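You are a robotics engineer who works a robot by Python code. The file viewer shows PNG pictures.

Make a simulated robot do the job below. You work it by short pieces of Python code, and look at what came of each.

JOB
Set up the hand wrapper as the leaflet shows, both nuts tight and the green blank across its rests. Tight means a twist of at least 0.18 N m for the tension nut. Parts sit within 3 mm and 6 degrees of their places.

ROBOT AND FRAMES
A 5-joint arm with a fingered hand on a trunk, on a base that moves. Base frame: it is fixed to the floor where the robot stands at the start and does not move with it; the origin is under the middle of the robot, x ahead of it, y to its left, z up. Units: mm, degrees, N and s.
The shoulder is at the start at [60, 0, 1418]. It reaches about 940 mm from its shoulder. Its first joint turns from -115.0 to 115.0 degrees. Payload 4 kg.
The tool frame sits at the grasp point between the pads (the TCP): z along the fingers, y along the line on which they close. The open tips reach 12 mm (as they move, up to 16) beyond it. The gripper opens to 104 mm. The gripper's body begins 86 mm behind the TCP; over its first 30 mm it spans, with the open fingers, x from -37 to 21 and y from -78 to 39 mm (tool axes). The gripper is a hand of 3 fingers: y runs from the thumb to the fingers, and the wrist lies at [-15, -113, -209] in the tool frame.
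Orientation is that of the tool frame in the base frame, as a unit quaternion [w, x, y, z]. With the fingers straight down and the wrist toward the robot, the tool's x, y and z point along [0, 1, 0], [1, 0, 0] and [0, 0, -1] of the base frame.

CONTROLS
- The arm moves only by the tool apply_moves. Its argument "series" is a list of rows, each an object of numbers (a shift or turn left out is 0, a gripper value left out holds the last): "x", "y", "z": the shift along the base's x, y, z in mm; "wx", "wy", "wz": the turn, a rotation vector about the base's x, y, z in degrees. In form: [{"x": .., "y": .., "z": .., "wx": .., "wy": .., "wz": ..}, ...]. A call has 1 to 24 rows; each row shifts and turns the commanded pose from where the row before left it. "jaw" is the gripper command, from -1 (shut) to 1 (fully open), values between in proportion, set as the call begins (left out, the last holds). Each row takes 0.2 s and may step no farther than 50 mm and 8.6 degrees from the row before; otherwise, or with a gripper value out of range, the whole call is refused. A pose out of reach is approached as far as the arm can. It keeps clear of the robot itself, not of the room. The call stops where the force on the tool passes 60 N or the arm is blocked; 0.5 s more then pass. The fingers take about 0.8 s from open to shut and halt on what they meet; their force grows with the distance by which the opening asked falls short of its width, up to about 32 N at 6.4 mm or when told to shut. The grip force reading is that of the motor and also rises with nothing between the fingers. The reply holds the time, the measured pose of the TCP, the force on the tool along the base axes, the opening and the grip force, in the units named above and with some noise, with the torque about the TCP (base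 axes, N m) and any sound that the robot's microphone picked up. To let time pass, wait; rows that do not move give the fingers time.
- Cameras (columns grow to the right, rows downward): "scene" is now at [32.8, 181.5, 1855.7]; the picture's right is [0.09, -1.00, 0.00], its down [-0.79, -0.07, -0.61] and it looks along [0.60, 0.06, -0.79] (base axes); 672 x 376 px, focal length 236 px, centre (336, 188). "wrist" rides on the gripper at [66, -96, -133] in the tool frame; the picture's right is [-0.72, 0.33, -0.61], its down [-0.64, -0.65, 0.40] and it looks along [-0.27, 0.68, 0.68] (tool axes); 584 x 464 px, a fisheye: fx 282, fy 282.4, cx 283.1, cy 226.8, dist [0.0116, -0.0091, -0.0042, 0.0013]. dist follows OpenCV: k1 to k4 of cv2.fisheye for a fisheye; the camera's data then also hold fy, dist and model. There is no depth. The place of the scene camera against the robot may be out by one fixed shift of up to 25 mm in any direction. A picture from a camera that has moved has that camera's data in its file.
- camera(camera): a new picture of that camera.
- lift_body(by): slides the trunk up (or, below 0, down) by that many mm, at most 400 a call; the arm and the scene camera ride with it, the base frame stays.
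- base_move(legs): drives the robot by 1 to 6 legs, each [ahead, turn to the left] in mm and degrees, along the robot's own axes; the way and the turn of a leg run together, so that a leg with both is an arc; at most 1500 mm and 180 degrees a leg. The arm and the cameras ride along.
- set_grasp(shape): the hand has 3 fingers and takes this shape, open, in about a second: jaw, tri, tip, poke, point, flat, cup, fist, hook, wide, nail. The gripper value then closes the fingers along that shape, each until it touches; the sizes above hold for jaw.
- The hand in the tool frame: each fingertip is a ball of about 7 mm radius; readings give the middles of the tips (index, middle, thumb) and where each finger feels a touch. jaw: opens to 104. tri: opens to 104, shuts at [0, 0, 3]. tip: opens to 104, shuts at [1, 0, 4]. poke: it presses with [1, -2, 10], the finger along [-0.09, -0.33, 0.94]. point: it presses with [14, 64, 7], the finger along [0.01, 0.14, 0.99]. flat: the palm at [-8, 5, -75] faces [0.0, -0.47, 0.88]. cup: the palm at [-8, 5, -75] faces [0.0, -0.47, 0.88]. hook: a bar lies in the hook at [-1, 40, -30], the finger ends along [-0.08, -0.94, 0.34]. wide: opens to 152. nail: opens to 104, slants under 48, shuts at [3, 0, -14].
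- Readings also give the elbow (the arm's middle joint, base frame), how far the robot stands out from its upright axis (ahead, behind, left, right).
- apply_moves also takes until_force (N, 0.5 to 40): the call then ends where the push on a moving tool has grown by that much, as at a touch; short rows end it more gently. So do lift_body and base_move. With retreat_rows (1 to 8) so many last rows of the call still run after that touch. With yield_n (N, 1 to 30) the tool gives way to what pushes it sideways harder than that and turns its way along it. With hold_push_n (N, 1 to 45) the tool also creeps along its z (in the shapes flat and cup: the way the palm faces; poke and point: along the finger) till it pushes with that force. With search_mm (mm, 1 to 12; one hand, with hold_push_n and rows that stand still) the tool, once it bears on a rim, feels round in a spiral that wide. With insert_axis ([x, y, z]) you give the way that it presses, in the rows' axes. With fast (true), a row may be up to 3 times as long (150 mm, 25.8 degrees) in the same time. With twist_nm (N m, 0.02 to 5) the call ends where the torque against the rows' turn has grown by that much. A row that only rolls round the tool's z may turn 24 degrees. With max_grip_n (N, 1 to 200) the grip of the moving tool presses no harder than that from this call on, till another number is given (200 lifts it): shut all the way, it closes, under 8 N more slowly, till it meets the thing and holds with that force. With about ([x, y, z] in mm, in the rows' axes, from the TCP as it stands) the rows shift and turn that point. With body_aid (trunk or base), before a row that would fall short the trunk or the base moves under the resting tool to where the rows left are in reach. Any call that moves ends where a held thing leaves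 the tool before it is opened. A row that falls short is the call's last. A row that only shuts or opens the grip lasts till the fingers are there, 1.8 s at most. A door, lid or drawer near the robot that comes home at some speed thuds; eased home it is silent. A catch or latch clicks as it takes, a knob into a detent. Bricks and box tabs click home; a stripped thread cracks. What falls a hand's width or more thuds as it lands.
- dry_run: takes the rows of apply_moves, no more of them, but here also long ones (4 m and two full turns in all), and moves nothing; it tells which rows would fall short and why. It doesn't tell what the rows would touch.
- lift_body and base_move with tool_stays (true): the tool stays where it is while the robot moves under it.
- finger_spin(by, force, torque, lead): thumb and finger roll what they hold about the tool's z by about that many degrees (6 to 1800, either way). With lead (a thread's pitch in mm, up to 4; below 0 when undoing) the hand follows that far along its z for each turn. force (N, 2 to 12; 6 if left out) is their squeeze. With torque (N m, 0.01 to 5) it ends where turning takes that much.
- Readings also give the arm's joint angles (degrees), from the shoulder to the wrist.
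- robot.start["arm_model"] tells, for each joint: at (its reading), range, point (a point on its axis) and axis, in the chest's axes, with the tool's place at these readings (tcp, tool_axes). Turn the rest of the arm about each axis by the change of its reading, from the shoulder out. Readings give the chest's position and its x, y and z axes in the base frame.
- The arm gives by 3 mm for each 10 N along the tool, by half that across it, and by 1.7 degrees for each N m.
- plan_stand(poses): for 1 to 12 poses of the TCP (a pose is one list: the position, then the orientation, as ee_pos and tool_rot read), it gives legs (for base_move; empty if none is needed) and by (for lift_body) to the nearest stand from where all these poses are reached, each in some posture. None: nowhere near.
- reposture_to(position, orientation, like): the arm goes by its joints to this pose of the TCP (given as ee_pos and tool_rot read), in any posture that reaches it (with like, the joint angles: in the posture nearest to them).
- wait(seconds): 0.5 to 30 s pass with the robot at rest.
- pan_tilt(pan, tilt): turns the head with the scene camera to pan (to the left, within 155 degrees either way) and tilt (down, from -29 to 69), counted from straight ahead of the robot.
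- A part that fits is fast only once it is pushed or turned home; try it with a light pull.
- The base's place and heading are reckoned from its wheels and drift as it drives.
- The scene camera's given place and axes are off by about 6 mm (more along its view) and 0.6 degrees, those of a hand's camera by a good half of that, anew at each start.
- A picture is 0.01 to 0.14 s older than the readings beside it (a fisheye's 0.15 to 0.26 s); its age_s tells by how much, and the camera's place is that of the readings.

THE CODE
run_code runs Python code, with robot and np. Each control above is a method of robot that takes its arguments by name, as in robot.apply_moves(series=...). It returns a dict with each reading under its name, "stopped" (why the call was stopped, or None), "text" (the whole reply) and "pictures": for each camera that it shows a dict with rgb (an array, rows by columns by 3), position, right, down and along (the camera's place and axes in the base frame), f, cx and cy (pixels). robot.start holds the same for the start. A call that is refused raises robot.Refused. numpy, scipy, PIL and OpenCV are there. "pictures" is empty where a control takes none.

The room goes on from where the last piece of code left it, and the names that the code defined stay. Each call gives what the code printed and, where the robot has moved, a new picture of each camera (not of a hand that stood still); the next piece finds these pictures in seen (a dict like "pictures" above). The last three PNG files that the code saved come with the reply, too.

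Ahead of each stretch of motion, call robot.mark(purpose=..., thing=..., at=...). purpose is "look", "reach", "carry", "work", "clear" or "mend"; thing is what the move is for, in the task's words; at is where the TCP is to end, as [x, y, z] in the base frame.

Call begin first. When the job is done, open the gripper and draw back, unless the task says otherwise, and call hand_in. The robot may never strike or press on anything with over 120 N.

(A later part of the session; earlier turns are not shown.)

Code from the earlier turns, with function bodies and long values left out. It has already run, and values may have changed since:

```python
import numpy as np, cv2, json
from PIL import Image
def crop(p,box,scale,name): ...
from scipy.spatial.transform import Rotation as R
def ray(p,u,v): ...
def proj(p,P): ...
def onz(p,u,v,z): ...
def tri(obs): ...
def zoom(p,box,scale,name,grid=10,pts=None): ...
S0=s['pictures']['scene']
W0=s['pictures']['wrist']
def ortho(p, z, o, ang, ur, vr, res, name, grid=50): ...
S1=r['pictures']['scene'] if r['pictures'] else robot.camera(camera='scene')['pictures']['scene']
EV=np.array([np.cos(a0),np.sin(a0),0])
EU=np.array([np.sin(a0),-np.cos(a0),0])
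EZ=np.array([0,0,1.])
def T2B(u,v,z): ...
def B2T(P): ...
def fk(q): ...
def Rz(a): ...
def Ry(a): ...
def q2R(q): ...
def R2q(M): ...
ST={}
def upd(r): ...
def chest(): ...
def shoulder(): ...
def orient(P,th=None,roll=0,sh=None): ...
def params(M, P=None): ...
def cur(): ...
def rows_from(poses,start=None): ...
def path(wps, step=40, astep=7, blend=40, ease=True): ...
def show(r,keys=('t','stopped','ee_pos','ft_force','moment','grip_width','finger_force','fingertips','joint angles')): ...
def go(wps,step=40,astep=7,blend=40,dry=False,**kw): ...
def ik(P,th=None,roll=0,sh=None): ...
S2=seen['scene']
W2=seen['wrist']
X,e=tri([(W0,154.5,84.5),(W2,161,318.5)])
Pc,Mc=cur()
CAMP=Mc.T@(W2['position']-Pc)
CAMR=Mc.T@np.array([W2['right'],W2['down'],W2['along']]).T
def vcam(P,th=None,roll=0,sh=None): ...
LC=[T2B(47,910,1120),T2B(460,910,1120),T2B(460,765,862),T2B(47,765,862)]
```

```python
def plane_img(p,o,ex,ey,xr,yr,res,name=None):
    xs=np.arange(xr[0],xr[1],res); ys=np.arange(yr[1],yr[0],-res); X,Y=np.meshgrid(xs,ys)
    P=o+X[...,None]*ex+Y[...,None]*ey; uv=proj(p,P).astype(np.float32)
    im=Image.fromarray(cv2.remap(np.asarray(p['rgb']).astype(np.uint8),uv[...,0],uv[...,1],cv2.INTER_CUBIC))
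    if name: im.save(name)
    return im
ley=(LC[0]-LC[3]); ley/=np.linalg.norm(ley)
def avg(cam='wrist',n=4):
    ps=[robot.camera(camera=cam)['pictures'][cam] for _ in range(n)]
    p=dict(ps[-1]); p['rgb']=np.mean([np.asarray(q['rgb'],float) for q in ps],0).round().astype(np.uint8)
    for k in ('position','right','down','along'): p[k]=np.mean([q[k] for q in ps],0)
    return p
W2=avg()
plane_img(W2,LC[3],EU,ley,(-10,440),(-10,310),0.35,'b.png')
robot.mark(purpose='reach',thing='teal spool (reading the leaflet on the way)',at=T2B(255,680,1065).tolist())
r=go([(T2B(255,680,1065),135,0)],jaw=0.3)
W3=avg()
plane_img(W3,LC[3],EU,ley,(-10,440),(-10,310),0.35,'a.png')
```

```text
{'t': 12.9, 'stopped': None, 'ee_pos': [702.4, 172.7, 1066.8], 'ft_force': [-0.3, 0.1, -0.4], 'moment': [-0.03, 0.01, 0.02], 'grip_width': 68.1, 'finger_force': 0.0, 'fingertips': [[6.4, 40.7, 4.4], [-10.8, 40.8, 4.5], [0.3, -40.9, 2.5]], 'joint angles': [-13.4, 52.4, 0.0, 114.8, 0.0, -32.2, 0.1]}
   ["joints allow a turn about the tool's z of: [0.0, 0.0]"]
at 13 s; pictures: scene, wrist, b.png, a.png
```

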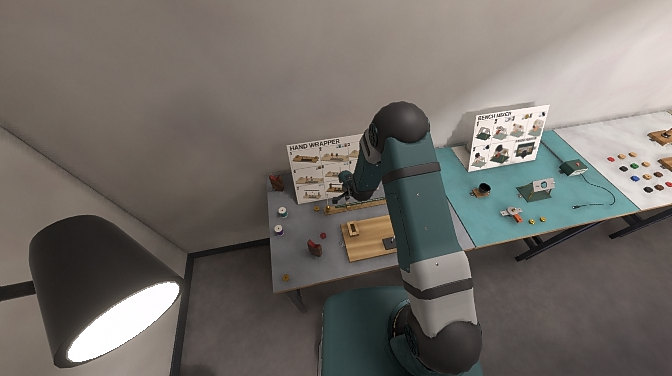

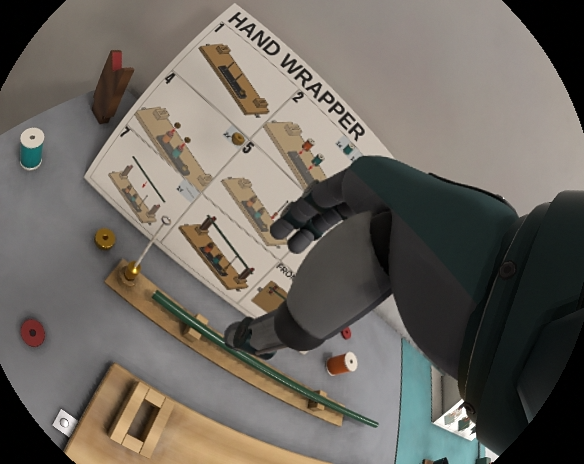

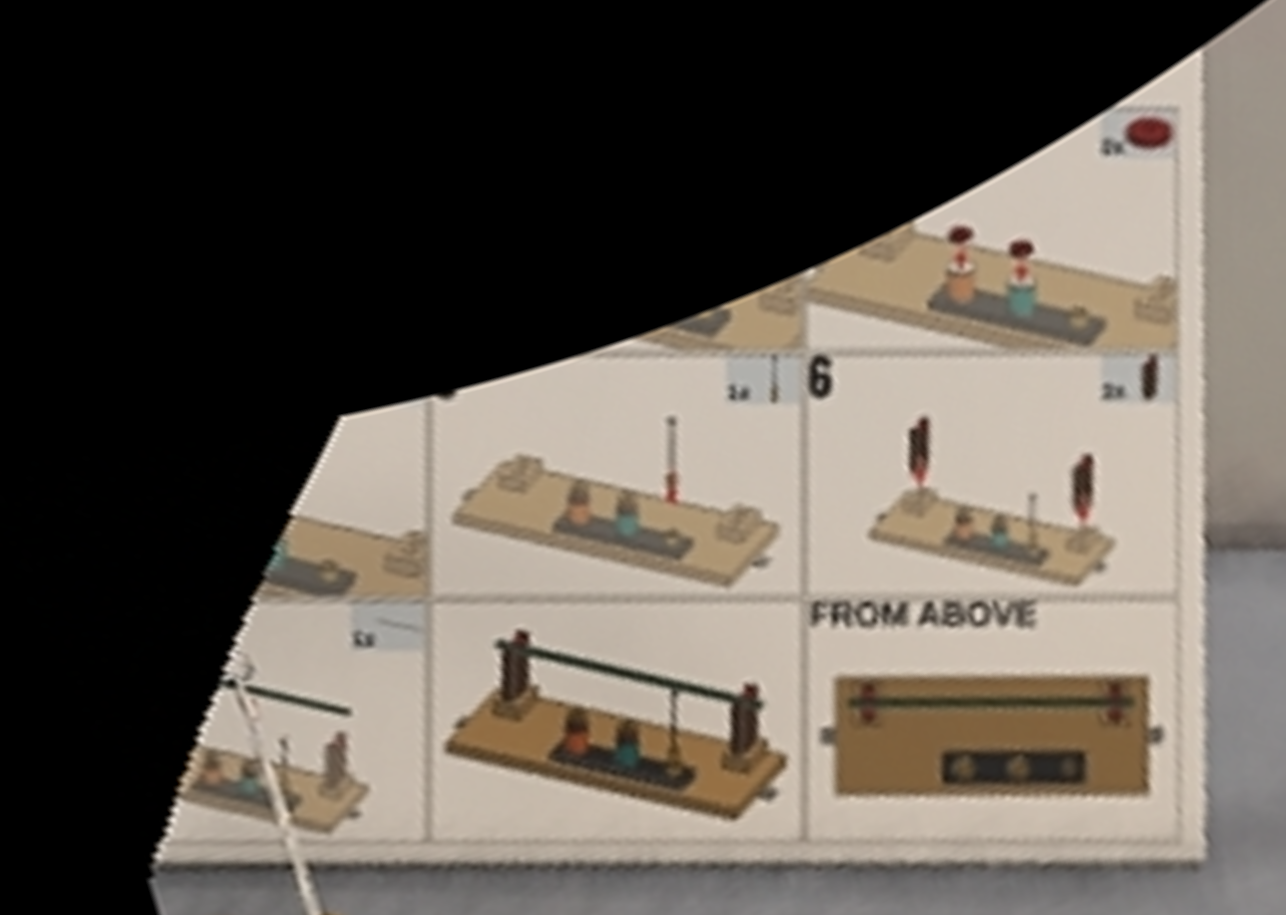

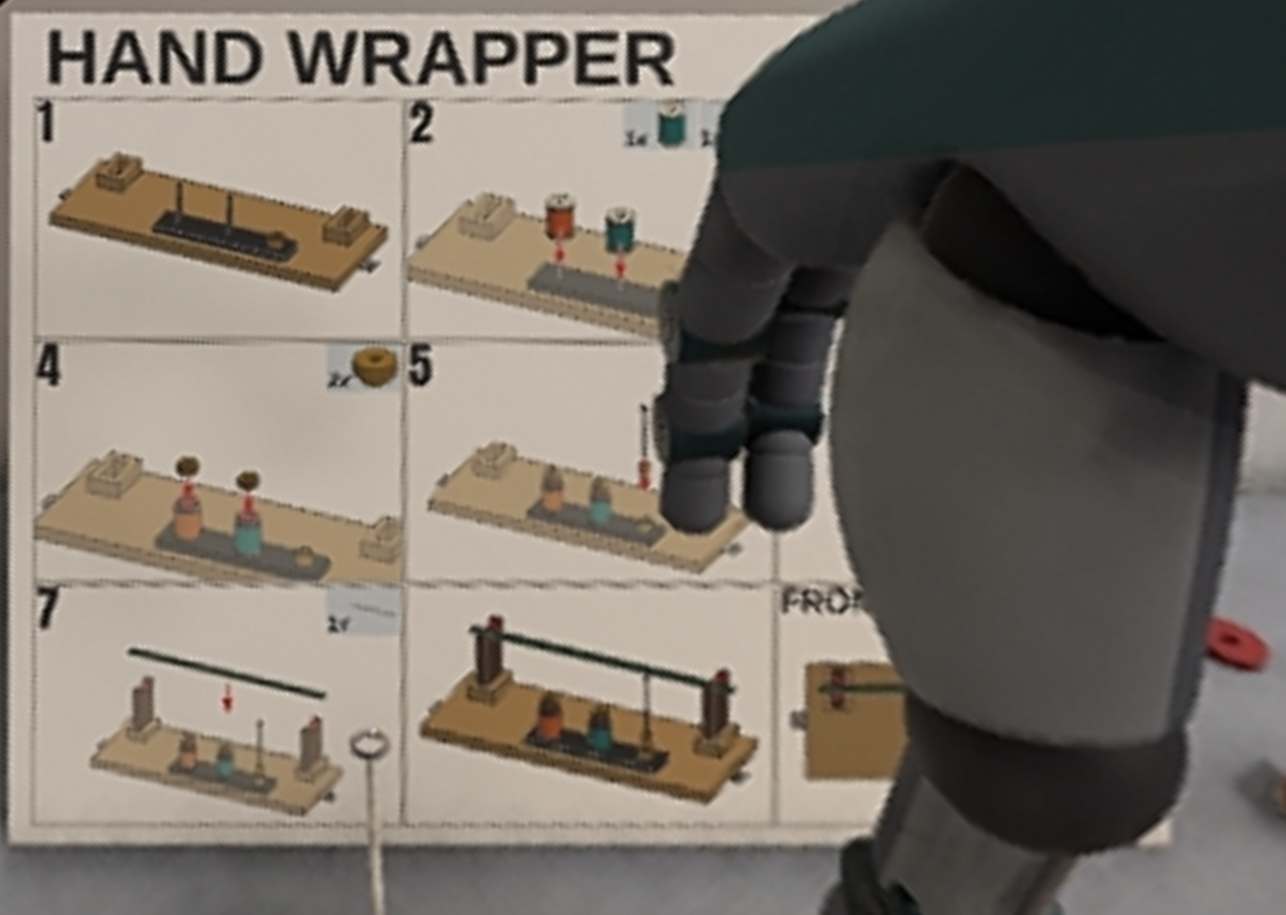

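```python
def tag(p):
    p['P'],p['M']=cur(); p['tips']=np.array(ST['fingertips']); return p
tag(W3)
W2['P'],W2['M']=Pc,Mc; W2['tips']=np.array([[6.9, 57.9, 3.1], [-11.0, 58.2, 4.4], [-1.3, -59.1, 1.9]])
zoom(W3,(0,30,180,200),6,'a.png',10)
zoom(W3,(0,200,200,360),6,'b.png',10)
zoom(W3,(40,340,220,464),6,'c.png',10)
```

```text
at 13 s; pictures: a.png, b.png, c.png
```

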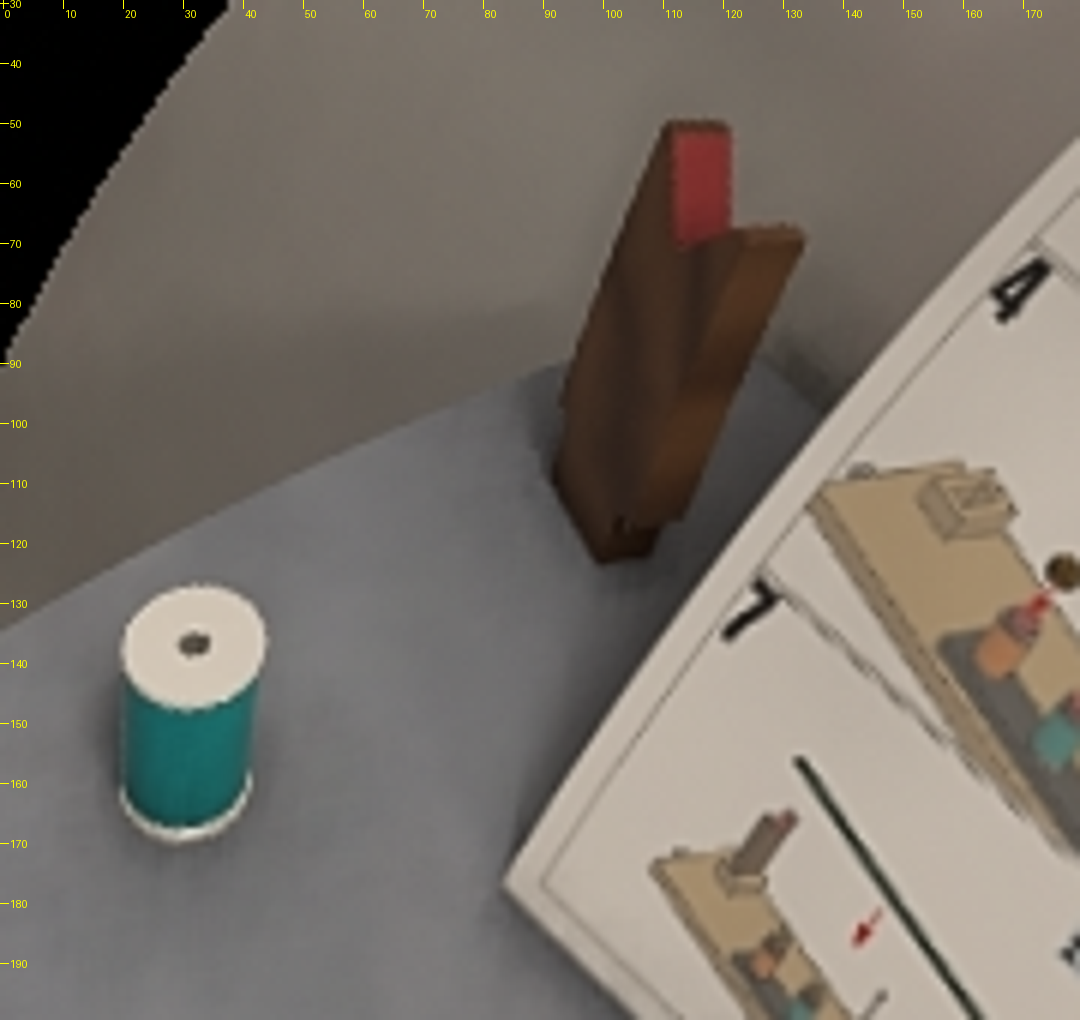

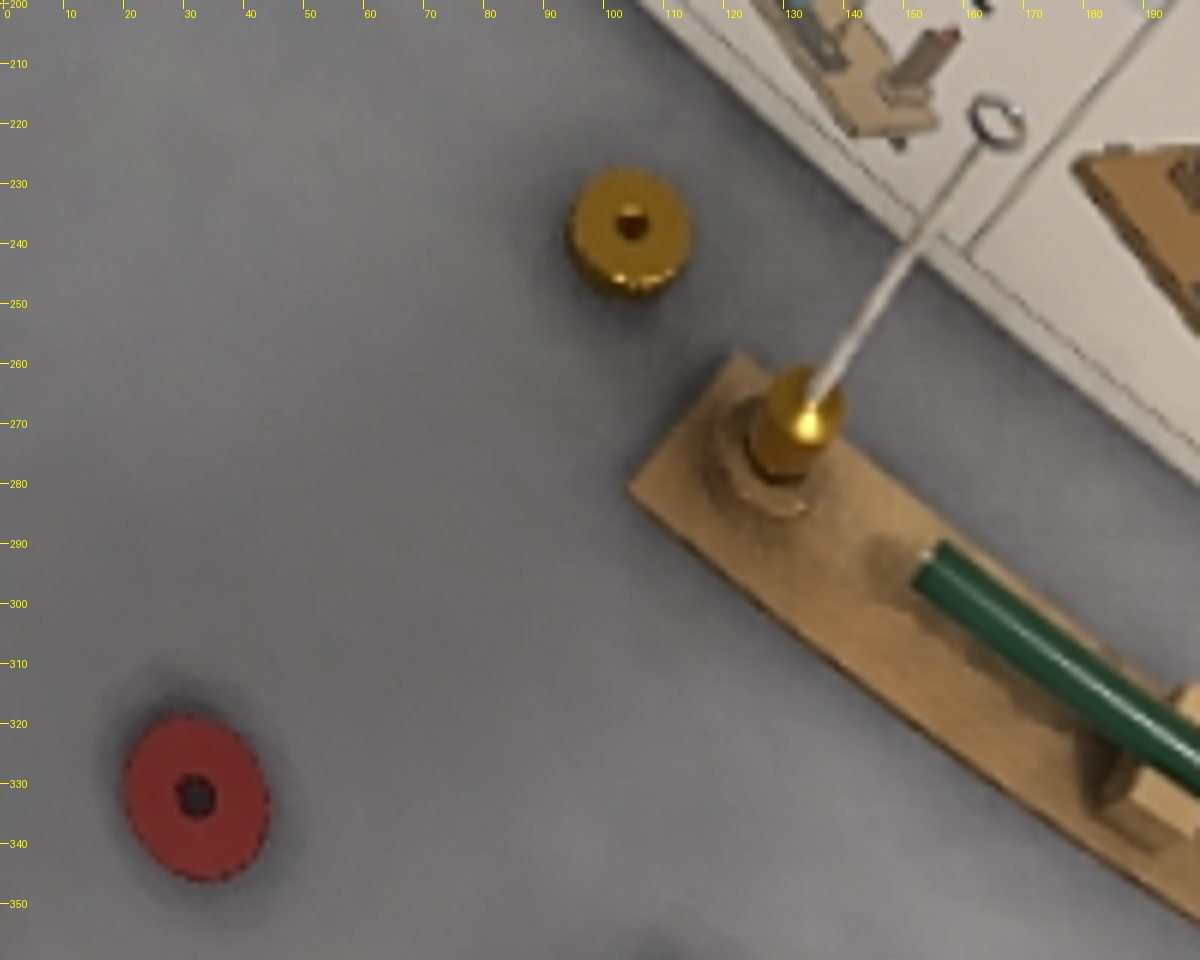

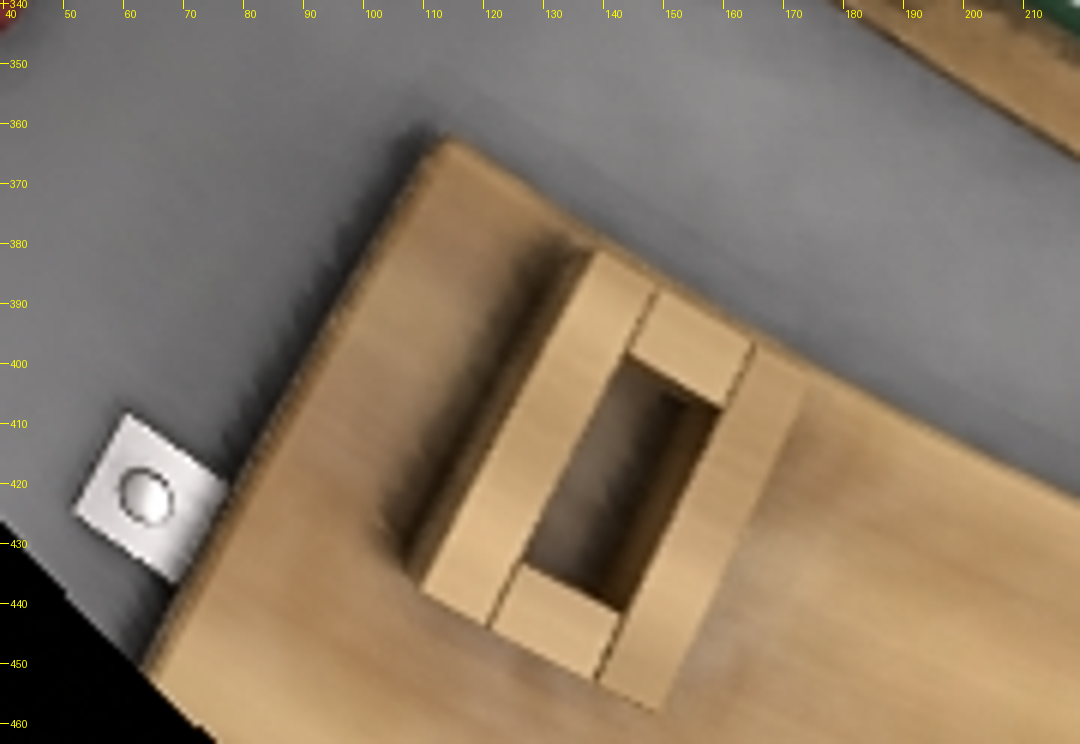

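```python
zoom(W2,(0,170,120,270),9,'a.png',10)
zoom(W2,(100,280,340,400),5,'b.png',10,pts=[W2['P']+W2['M']@t for t in W2['tips']])
zoom(W3,(210,200,400,440),5,'c.png',10,pts=[W3['P']+W3['M']@t for t in W3['tips']])
```

```text
at 13 s; pictures: a.png, b.png, c.png
```

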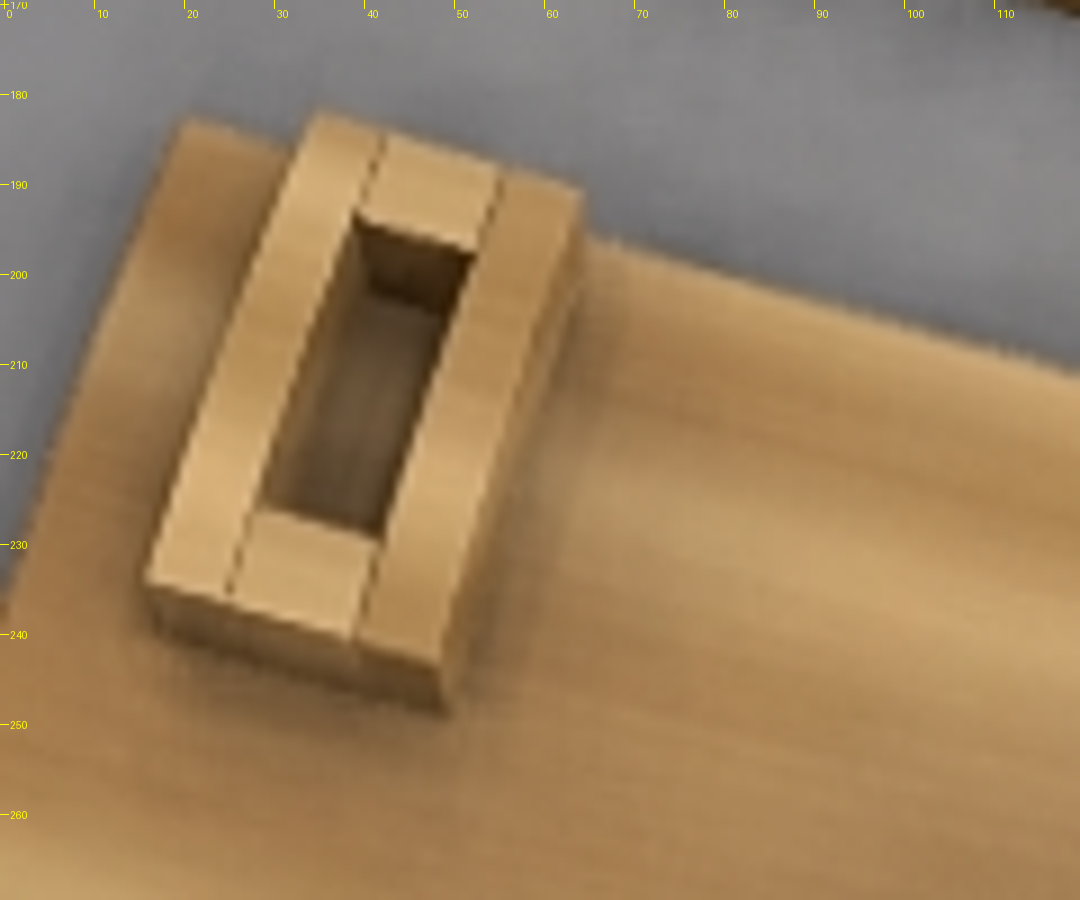

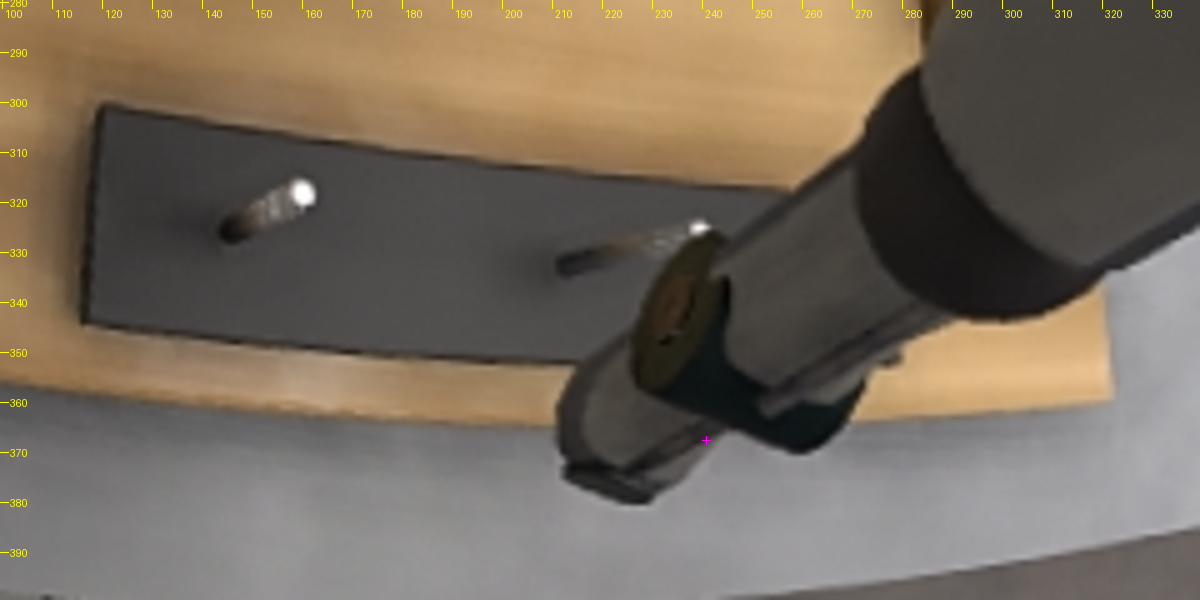

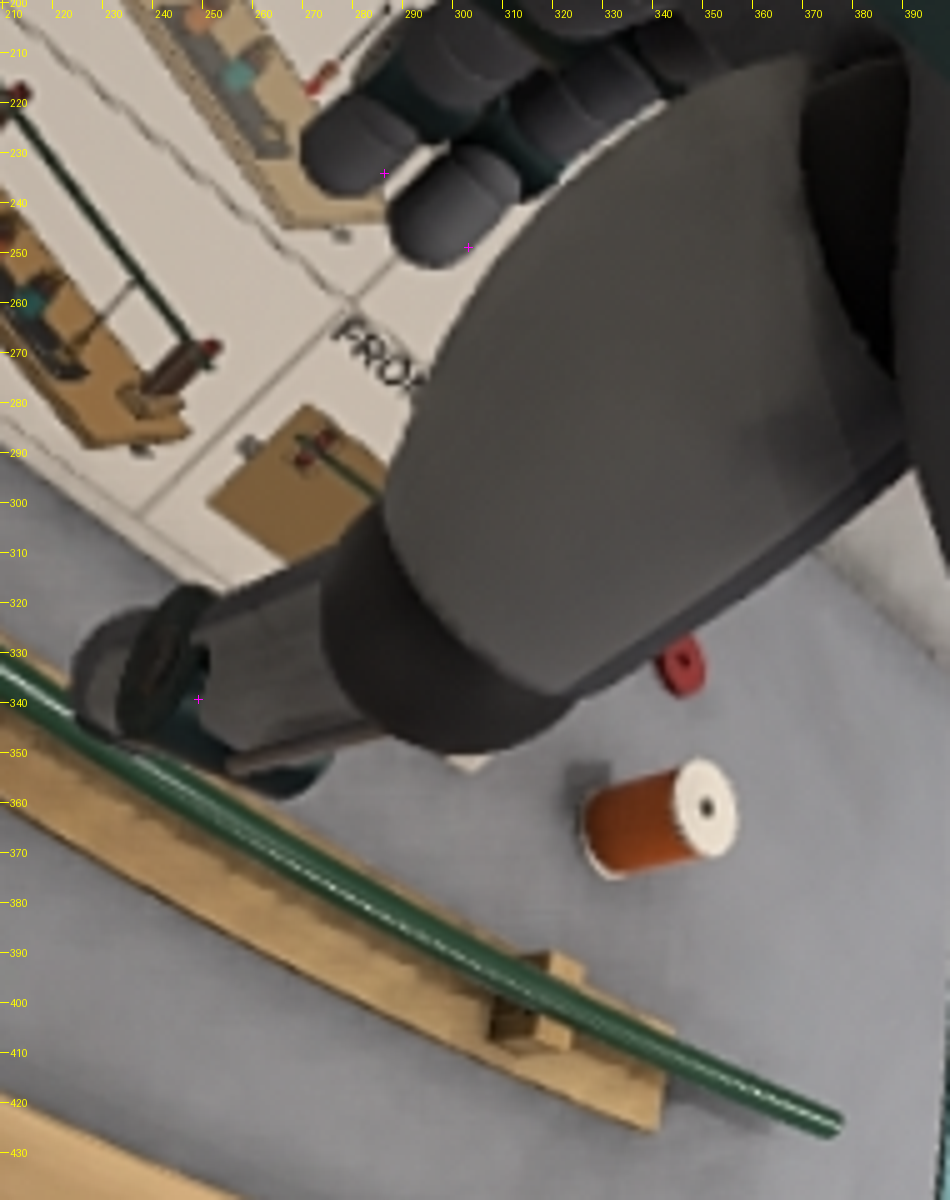

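```python
from scipy.optimize import least_squares
VW={'W2':W2,'W3':W3}
# nominal mount from averaged pictures
def mount(p): return p['M'].T@(p['position']-p['P']), p['M'].T@np.array([p['right'],p['down'],p['along']]).T
for k in VW: print(k,*[np.round(x,4).tolist() for x in mount(VW[k])])
CAMP0=np.mean([mount(p)[0] for p in VW.values()],0); CAMR0=R.from_matrix([mount(p)[1] for p in VW.values()]).mean().as_matrix()
HE=np.zeros(6)
def cal(p,he=None):
    he=HE if he is None else he
    A=np.array([p['right'],p['down'],p['along']]).T; A=R.from_matrix(A).as_matrix()
    M=A@CAMR0.T
    q=dict(p); q['position']=np.array(p['position'])+M@he[:3]
    A2=M@R.from_rotvec(np.radians(he[3:6])).as_matrix()@CAMR0
    q['right'],q['down'],q['along']=A2.T
    return q
OBS={ 'sLoBL':{'W2':(34.7,181.6),'W3':(138.7,380.7)},'sLoBR':{'W2':(64.2,190.5),'W3':(174.5,402.5)},'sLoFR':{'W2':(48.3,243),'W3':(149,458.5)},'sLoFL':{'W2':(15.5,233.6),'W3':(109.3,437.7)},
'sLiBL':{'W2':(38.7,193.3),'W3':(143.7,398.5)},'sLiBR':{'W2':(52.6,197.7),'W3':(159.7,408)},'sLiFR':{'W2':(41.7,229.8),'W3':(142.7,441.8)},'sLiFL':{'W2':(27.9,225.6),'W3':(126.7,433)},
'boardBL':{'W2':(20,182.3),'W3':(114.5,361.8)},'orange':{'W2':(240.7,144.6),'W3':(350.8,361)},'red2':{'W2':(241,130.2),'W3':(346.2,331.8)},'nut1':{'W2':(4.3,108),'W3':(104.8,236.8)},
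'rackFL':{'W2':(8.5,135.8),'W3':(104,280.8)},'rackFR':{'W2':(251.3,209.5),'W3':(341,425.5)}}
TIPOBS=[('W3',0,(278,230)),('W3',1,(296,244))]
PT={}
def ba(tipw=0.5,verbose=True,fix=False):
    global HE
    names=[k for k in OBS if len(OBS[k])>1]
    X0=[tri([(cal(VW[v]),*uv) for v,uv in OBS[k].items()])[0] for k in names]
    def res(x):
        he=HE if fix else x[:6]; C={v:cal(VW[v],he) for v in VW}; o=[]
        for i,k in enumerate(names):
            for v,uv in OBS[k].items(): o+=list((proj(C[v],x[6+3*i:9+3*i])-uv)/0.4)
        for v,i,uv in TIPOBS: o+=list((proj(C[v],VW[v]['P']+VW[v]['M']@VW[v]['tips'][i])-uv)*tipw)
        return np.r_[o,x[:3]/4,x[3:6]/0.4]
    so=least_squares(res,np.r_[HE,np.ravel(X0)],loss='soft_l1',f_scale=2)
    if not fix: HE=so.x[:6]
    cov=np.linalg.inv(so.jac.T@so.jac)
    print('HE',HE.round(2),'sd',np.sqrt(np.diag(cov))[:6].round(2),'rms',np.sqrt(np.mean(so.fun**2)).round(2))
    for i,k in enumerate(names):
        PT[k]=so.x[6+3*i:9+3*i]
        if verbose: print(k,B2T(PT[k]).round(1),{v:(proj(cal(VW[v]),PT[k])-uv).round(1).tolist() for v,uv in OBS[k].items()})
    for v,i,uv in TIPOBS: print('tip',v,i,(proj(cal(VW[v]),VW[v]['P']+VW[v]['M']@VW[v]['tips'][i])-uv).round(1))
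ba(0.001,False); ba()
```

```text
W2 [66.2865, -95.664, -132.6516] [[-0.7185, -0.6411, -0.2695], [0.3264, -0.653, 0.6834], [-0.6142, 0.4031, 0.6784]]
W3 [65.6027, -94.4677, -132.8361] [[-0.7191, -0.6409, -0.2685], [0.3259, -0.6523, 0.6843], [-0.6138, 0.4045, 0.678]]
HE [-1.37 -0.4   0.33 -0.05  0.09 -0.07] sd [2.91 3.53 3.96 0.32 0.2  0.33] rms 0.28
tip W3 0 [7.8 3. ]
tip W3 1 [6.6 3.9]
HE [-5.25 -0.12 -1.85 -0.09  0.05  0.31] sd [1.58 2.77 2.96 0.3  0.2  0.13] rms 0.34
sLoBL [249.7 616.5 887.4] {'W2': [-0.2, 0.2], 'W3': [0.2, -0.1]}
sLoBR [293.2 615.8 887.9] {'W2': [-0.2, 0.1], 'W3': [0.1, -0.1]}
sLoFR [293.3 546.4 887.5] {'W2': [-0.1, 0.1], 'W3': [0.1, -0.1]}
sLoFL [249.4 546.4 888.4] {'W2': [0.1, -0.1], 'W3': [-0.1, 0.1]}
sLiBL [262.  602.2 889.2] {'W2': [0.0, -0.0], 'W3': [-0.0, 0.0]}
sLiBR [281.5 602.3 887.7] {'W2': [-0.1, 0.1], 'W3': [0.1, -0.1]}
sLiFR [280.7 560.  886.7] {'W2': [0.1, -0.1], 'W3': [-0.1, 0.0]}
sLiFL [262.3 560.1 888. ] {'W2': [0.3, -0.2], 'W3': [-0.3, 0.1]}
boardBL [221.  622.9 863.8] {'W2': [-0.0, 0.0], 'W3': [0.0, -0.0]}
orange [545.1 798.1 894.1] {'W2': [0.1, -0.1], 'W3': [-0.1, 0.1]}
red2 [568.4 887.5 854. ] {'W2': [0.1, -0.1], 'W3': [-0.1, 0.1]}
nut1 [122.3 742.2 856.5] {'W2': [0.1, -0.1], 'W3': [-0.1, 0.0]}
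rackFL [158.1 698.5 849.6] {'W2': [-0.1, 0.0], 'W3': [0.1, -0.0]}
rackFR [591.8 695.2 853.9] {'W2': [-0.1, 0.1], 'W3': [0.1, -0.1]}
tip W3 0 [ 0.9 -0.1]
tip W3 1 [-0.1  0.8]
at 13 s; pictures: none, as the robot has not moved
```

```python
CAMP0,CAMR0=mount(W2); CAMR0=R.from_matrix(CAMR0).as_matrix()
def tag(p):
    A=R.from_matrix(np.array([p['right'],p['down'],p['along']]).T).as_matrix()
    p['M']=A@CAMR0.T; p['P']=np.array(p['position'])-p['M']@CAMP0; p['tips']=np.array(ST['fingertips']); return p
tag(W3); ba(verbose=False)
def snap(name,n=4):
    p=tag(avg('wrist',n)); VW[name]=p; return p
teal=onz(cal(W3),31.7,136.7,894); print('teal',B2T(teal))
robot.mark(purpose='reach',thing='teal spool',at=(teal+[0,0,-20]).tolist())
r=upd(robot.base_move(legs=[[45,0]])); show(r,('t','stopped','ee_pos','robot x, y, heading','chest position'))
print(B2T(shoulder()),ik(teal+[0,0,-20]))
r=go([(T2B(120,680,1065),140,0),(teal+[0,0,70],None,0)],blend=80)
W4=snap('W4')
zoom(W4,(100,130,340,370),4,'a.png',10,pts=[W4['P']+W4['M']@t for t in W4['tips']])
```

```text
HE [-5.54  0.51 -2.6  -0.12  0.06  0.28] sd [1.6  2.81 3.02 0.3  0.2  0.13] rms 0.35
tip W3 0 [ 1.  -0.1]
tip W3 1 [-0.   0.7]
teal [-44.91597504 746.71543956 894.        ]
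{'t': 14.4, 'stopped': None, 'ee_pos': [744.1, 189.1, 1067.2], 'robot x, y, heading': [247.6, -162.7, 21.6], 'chest position': [246.1, -158.9, 1417.7]}
[ 283.46207873  171.79124944 1417.76      ] [62.8 91.6 58.3 -6.9  0. ]
{'t': 16.7, 'stopped': None, 'ee_pos': [591.4, 459.1, 962.0], 'ft_force': [0.6, -0.1, -1.1], 'moment': [0.01, 0.0, 0.01], 'grip_width': 68.1, 'finger_force': 0.1, 'fingertips': [[6.4, 40.7, 4.4], [-10.8, 40.8, 4.5], [0.3, -40.9, 2.5]], 'joint angles': [-41.3, 76.8, 0.0, 73.2, 0.0, -6.9, 0.0]}
   ["joints allow a turn about the tool's z of: [0.0, 0.0]"]
at 17 s; pictures: scene, wrist, a.png
```

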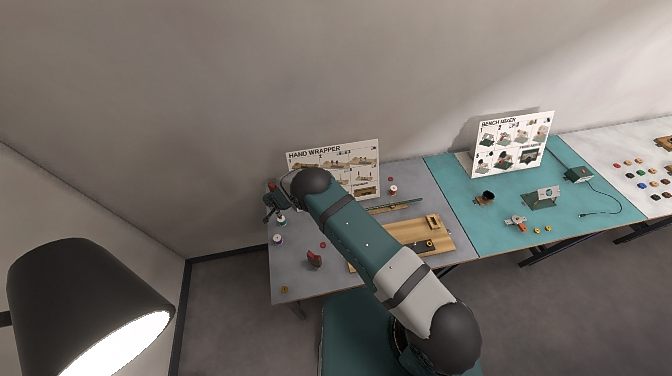

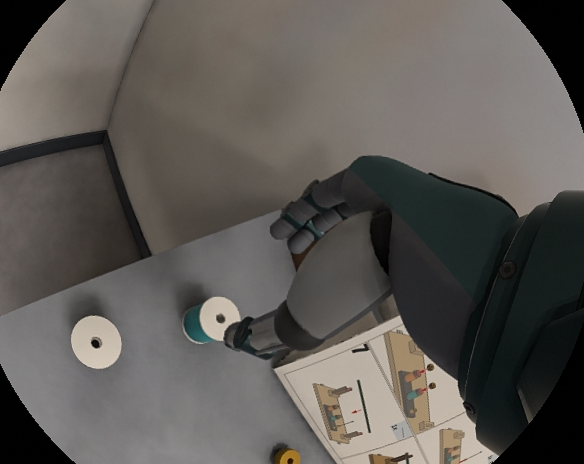

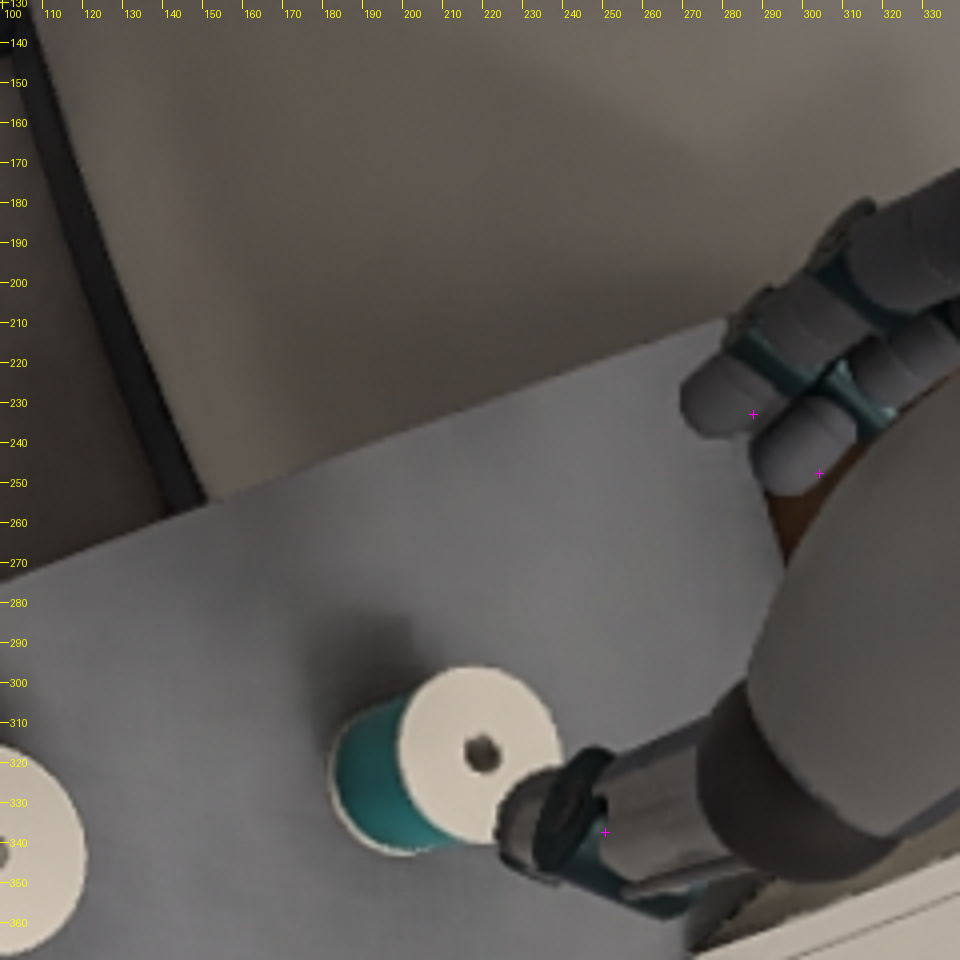

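```python
GRP={'W2':1,'W3':1}   # views from earlier stands; group 0 = present stand
GS={1:np.zeros(3)}; GSD={1:(1.5,0.15)}; GPIV={1:T2B(270,100,0)}
def cal(p,he=None,gs=None):
    he=HE if he is None else he; gs=GS if gs is None else gs
    M=p['M']; pos=np.array(p['position'])+M@he[:3]
    A2=M@R.from_rotvec(np.radians(he[3:6])).as_matrix()@CAMR0
    g=p.get('g',0)
    if g:
        Q=Rz(gs[g][2]); pos=GPIV[g]+Q@(pos-GPIV[g])+[gs[g][0],gs[g][1],0]; A2=Q@A2
    q=dict(p); q['position']=pos; q['right'],q['down'],q['along']=A2.T
    return q
W2['g']=W3['g']=1
def ba(tipw=0.5,verbose=True,fix=False,only=None):
    global HE
    names=[k for k in OBS if len(OBS[k])>1]; G=sorted(GS); ng=6+3*len(G)
    X0=[tri([(cal(VW[v]),*uv) for v,uv in OBS[k].items()])[0] for k in names]
    def res(x):
        he=HE if fix else x[:6]; gs={g:x[6+3*i:9+3*i] for i,g in enumerate(G)}; C={v:cal(VW[v],he,gs) for v in VW}; o=[]
        for i,k in enumerate(names):
            for v,uv in OBS[k].items(): o+=list((proj(C[v],x[ng+3*i:ng+3+3*i])-uv)/0.4)
        for v,i,uv in TIPOBS: o+=list((proj(cal(dict(VW[v],g=0),he),VW[v]['P']+VW[v]['M']@VW[v]['tips'][i])-uv)*tipw)
        for g in G: o+=list(gs[g]/[GSD[g][0],GSD[g][0],GSD[g][1]])
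        return np.r_[o,x[:3]/4,x[3:6]/0.4]
    so=least_squares(res,np.r_[HE,np.ravel([GS[g] for g in G]),np.ravel(X0)],loss='soft_l1',f_scale=2)
    if not fix: HE=so.x[:6]
    for i,g in enumerate(G): GS[g]=so.x[6+3*i:9+3*i]
    cov=np.linalg.inv(so.jac.T@so.jac)
    print('HE',HE.round(2),'sd',np.sqrt(np.diag(cov))[:6].round(2),'rms',np.sqrt(np.mean(so.fun**2)).round(2),{g:GS[g].round(2) for g in G})
    for i,k in enumerate(names):
        PT[k]=so.x[ng+3*i:ng+3+3*i]
        if verbose and (only is None or k in only): print(k,B2T(PT[k]).round(1),{v:(proj(cal(VW[v]),PT[k])-uv).round(1).tolist() for v,uv in OBS[k].items()})
    if verbose:
        for v,i,uv in TIPOBS: print('tip',v,i,(proj(cal(dict(VW[v],g=0)),VW[v]['P']+VW[v]['M']@VW[v]['tips'][i])-uv).round(1))
from scipy.ndimage import map_coordinates, gaussian_filter1d
def circ(p,C,rad,arc=None,w=2.5,N=90,fixr=False,ch=None,sign=0,draw=None):
    # fit a level circle at height C[2] to edges in the picture; returns centre, radius
    im=np.asarray(p['rgb'],float); C=np.array(C,float)
    for it in range(3):
        a=np.linspace(0,360,N,endpoint=False) if arc is None else np.linspace(arc[0],arc[1],N)
        D=np.cos(np.radians(a))[:,None]*EU+np.sin(np.radians(a))[:,None]*EV
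        t=np.linspace(-w,w,41); uv=proj(p,C+D[:,None,:]*(rad+t)[None,:,None])
        pr=np.stack([map_coordinates(im[...,c],[uv[...,1],uv[...,0]],order=3,mode='nearest') for c in range(3)],-1)
        g=np.gradient(gaussian_filter1d(pr,1.5,axis=1),axis=1)
        g=np.linalg.norm(g,axis=-1) if ch is None else sign*(g@np.array(ch,float))
        j=g[:,2:-2].argmax(1)+2; st=g[np.arange(len(j)),j]; E=C+D*(rad+t[j])[:,None]
        ok=(st>0.3*np.median(st))&(j>2)&(j<38); E=E[ok]
        so=least_squares(lambda x:np.linalg.norm(E[:,:2]-x[:2],axis=1)-(rad if fixr else x[2]),[C[0],C[1],rad],loss='cauchy',f_scale=0.25)
        C[:2]=so.x[:2]; rad=rad if fixr else so.x[2]; w=max(1.5,w*0.7)
    inl=np.abs(so.fun)<0.4
    return C,rad,(int(inl.sum()),round(float(np.sqrt(np.mean(so.fun[inl]**2))),2))
zoom(W4,(250,350,330,464),8,'a.png',10)
OBS['teal']={'W3':(31.7,136.7),'W4':(220,317.7)}
OBS['leafBL']={'W3':(82.8,176.7),'W4':(272.3,366.7)}
OBS['nut1']['W4']=(289.3,459)
ba(only=['teal','nut1','leafBL','orange','red2'])
for v in ('W3','W4'):
    C,rad,q=circ(cal(VW[v]),PT['teal'],17); print(v,B2T(C).round(1),rad,q,proj(cal(VW[v]),C))
```

```text
HE [ -3.66  -4.13 -10.48   0.47   0.29   0.11] sd [1.68 3.02 2.96 0.3  0.2  0.13] rms 0.56 {1: array([-0.46, -2.64, -0.04])}
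orange [536.3 784.5 905.3] {'W2': [0.0, -0.0], 'W3': [-0.0, 0.0]}
red2 [558.3 871.3 865.5] {'W2': [-0.0, 0.0], 'W3': [0.0, -0.0]}
nut1 [125.3 723.6 878.9] {'W2': [-0.1, -0.5], 'W3': [0.2, 0.2], 'W4': [-0.3, -0.0]}
teal [-32.8 725.5 916.3] {'W3': [-0.1, 0.1], 'W4': [0.1, -0.0]}
leafBL [ 39.  768.8 873.2] {'W3': [-0.2, 0.2], 'W4': [0.2, -0.1]}
tip W3 0 [1.5 0.3]
tip W3 1 [-0.3  0.5]
W3 [-32.1 725.7 916.3] 17.42169976776779 (55, 0.24) [ 31.99481481 137.04845345]
W4 [-32.5 725.4 916.3] 16.57925017481341 (71, 0.15) [220.22585585 318.14230117]
at 17 s; pictures: a.png
```

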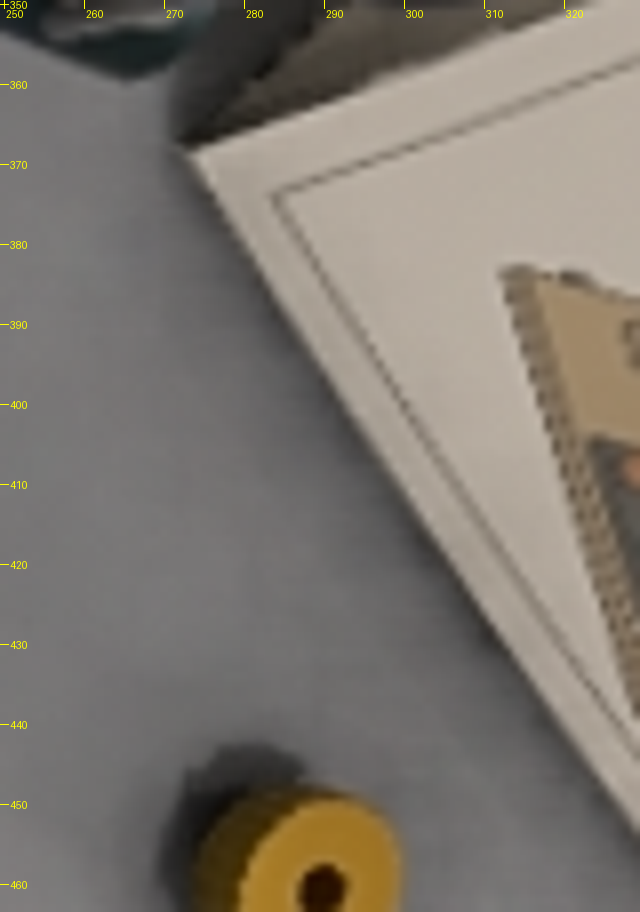

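```python
S4=avg('scene',4)
print({k:np.round(S2[k],4) for k in ('position','along','right')},{k:np.round(S4[k],4) for k in ('position','along','right')})
def ortho_arr(p,z,ur,vr,res):
    us=np.arange(ur[0],ur[1],res); vs=np.arange(vr[1],vr[0],-res); U,V=np.meshgrid(us,vs)
    P=U[...,None]*EU+V[...,None]*EV+z*EZ; uv=proj(p,P).astype(np.float32)
    return cv2.remap(np.asarray(p['rgb']).astype(np.uint8),uv[...,0],uv[...,1],cv2.INTER_CUBIC)
def shift(pa,pb,z,ur,vr,res=1.0,m=25):
    A=ortho_arr(pa,z,ur,vr,res); B=ortho_arr(pb,z,(ur[0]-m,ur[1]+m),(vr[0]-m,vr[1]+m),res)
    c=cv2.matchTemplate(B,A,cv2.TM_CCOEFF_NORMED); j,i=np.unravel_index(c.argmax(),c.shape)
    f=lambda a,b,d:0.5*(a-d)/(a-2*b+d)
    di=f(*c[j,i-1:i+2]) if 0<i<c.shape[1]-1 else 0; dj=f(*c[j-1:j+2,i]) if 0<j<c.shape[0]-1 else 0
    return np.round([(i+di)*res-m,-((j+dj)*res-m),c.max()],2)
print('nut2',shift(S2,S4,860,(-120,0),(370,470)))
print('rest/red',shift(S2,S4,880,(50,160),(470,610)))
print('orange',shift(S2,S4,880,(490,590),(740,900)))
print('purple',shift(S2,S4,890,(-110,-10),(600,680)))
for he in (np.zeros(6),np.array([-5.5,0.5,-2.6,-.12,.06,.28])):
    gs={1:np.zeros(3)}
    for k,a,b in [('nut1','W2','W3'),('nut1','W3','W4'),('nut1','W2','W4'),('teal','W3','W4'),('leafBL','W3','W4'),('orange','W2','W3')]:
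        X,e=tri([(cal(VW[a],he,gs),*OBS[k][a]),(cal(VW[b],he,gs),*OBS[k][b])]); print(k,a,b,B2T(X).round(1),e)
for v in VW: print(v,B2T(VW[v]['position']).round(1),B2T(VW[v]['P']).round(1))
print(robot.wait(seconds=0.5)['text'])
```

```text
{'position': array([ 170.4,   -3.6, 1852. ]), 'along': array([ 0.5342,  0.2112, -0.8186]), 'right': array([ 0.3677, -0.9299,  0.    ])} {'position': array([ 212.1,   13.5, 1852. ]), 'along': array([ 0.5341,  0.2118, -0.8185]), 'right': array([ 3.690e-01, -9.294e-01,  3.000e-04])}
nut2 [0.28 1.06 0.96]
rest/red [-0.74 -1.03  0.96]
orange [-0.54 -0.21  0.96]
purple [0.37 0.65 0.88]
nut1 W2 W3 [117.2 741.  856. ] [[-0.0, 0.0], [0.1, -0.0]]
nut1 W3 W4 [120.4 730.3 870.7] [[-1.4, 1.4], [2.3, -1.1]]
nut1 W2 W4 [123.9 731.  865.9] [[-0.5, 0.8], [1.3, -0.4]]
teal W3 W4 [-37.7 732.5 905.8] [[-1.5, 1.3], [3.2, -1.3]]
leafBL W3 W4 [ 34.5 776.1 863.7] [[-1.4, 1.4], [2.5, -1.2]]
orange W2 W3 [537.3 798.6 894. ] [[0.1, -0.1], [-0.1, 0.1]]
nut1 W2 W3 [122.3 743.1 856.9] [[0.1, -0.1], [-0.2, 0.0]]
nut1 W3 W4 [125.7 732.8 871.9] [[-1.2, 1.2], [2.0, -0.9]]
nut1 W2 W4 [129.  733.3 867.1] [[-0.2, 0.4], [0.6, -0.2]]
teal W3 W4 [-33.  735.5 908. ] [[-1.3, 1.1], [2.7, -1.1]]
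leafBL W3 W4 [ 39.6 779.2 865.5] [[-1.2, 1.2], [2.2, -1.0]]
orange W2 W3 [545.8 799.4 894.5] [[0.1, -0.1], [-0.1, 0.1]]
W2 [ 353.1  436.  1212.3] [ 457.8  486.9 1079.7]
W3 [ 189.8  564.4 1185.1] [ 254.8  678.5 1067.2]
W4 [ -56.5  633.9 1093.9] [-44.1 749.4 961.1]
t: 17.2
ee_pos: [591.3, 459.2, 962.5]
tool_rot: [0.0, 0.234, 0.972, 0.001]
ft_force: [-0.6, 0.0, -0.5]
mean force: [0.34, 0.09, -0.33]
moment: [0.0, -0.03, 0.0]
grip_width: 68.1
finger_force: 0.1
shape: jaw
fingertips: [[6.4, 40.7, 4.4], [-10.8, 40.8, 4.5], [0.3, -40.9, 2.5]]
joint angles: [-41.3, 76.7, 0.0, 73.4, 0.0, -7.2, 0.0]
elbow: [457.6, 164.3, 1459.2]
trunk travel left (down, up): [-931.0, 59.0]
robot x, y, heading: [247.5, -162.7, 21.6]
stands out: [613.0, 286.0, 499.0, 326.0]
chest position: [248.0, -158.3, 1417.4]
chest axes: [[0.9299, 0.3678, 0.0], [-0.3678, 0.9299, -0.0002], [0.0, 0.0002, 1.0]]
head pan, tilt: [0.1, 54.9]
at 17 s; pictures: scene, wrist
```

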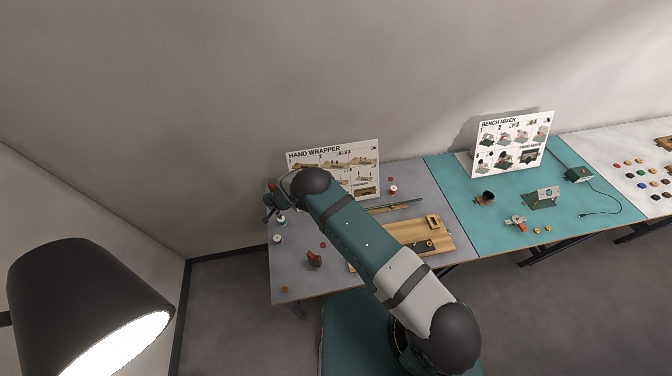

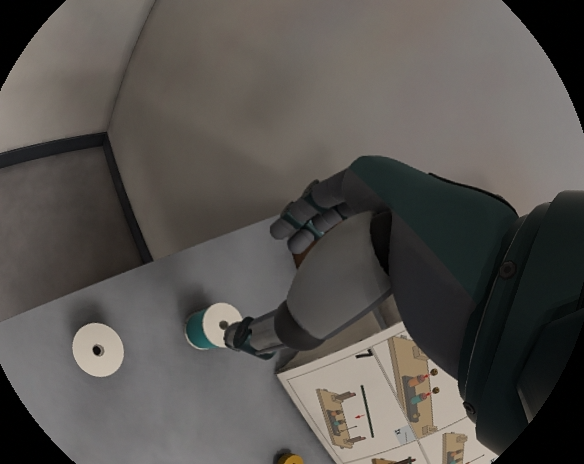

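```python
def snap(name,n=4,w=0.5):
    if w: upd(robot.wait(seconds=w))
    p=tag(avg('wrist',n)); VW[name]=p; return p
W4=snap('W4',w=0)
print(B2T(W4['P']),B2T(W4['position']))
zoom(W4,(60,290,320,464),4.5,'a.png',10)
zoom(W4,(250,350,330,464),8,'b.png',10)
```

```text
[-44.21542191 748.5009592  962.3112188 ] [ -56.75955568  632.72177364 1094.9       ]
at 17 s; pictures: a.png, b.png
```

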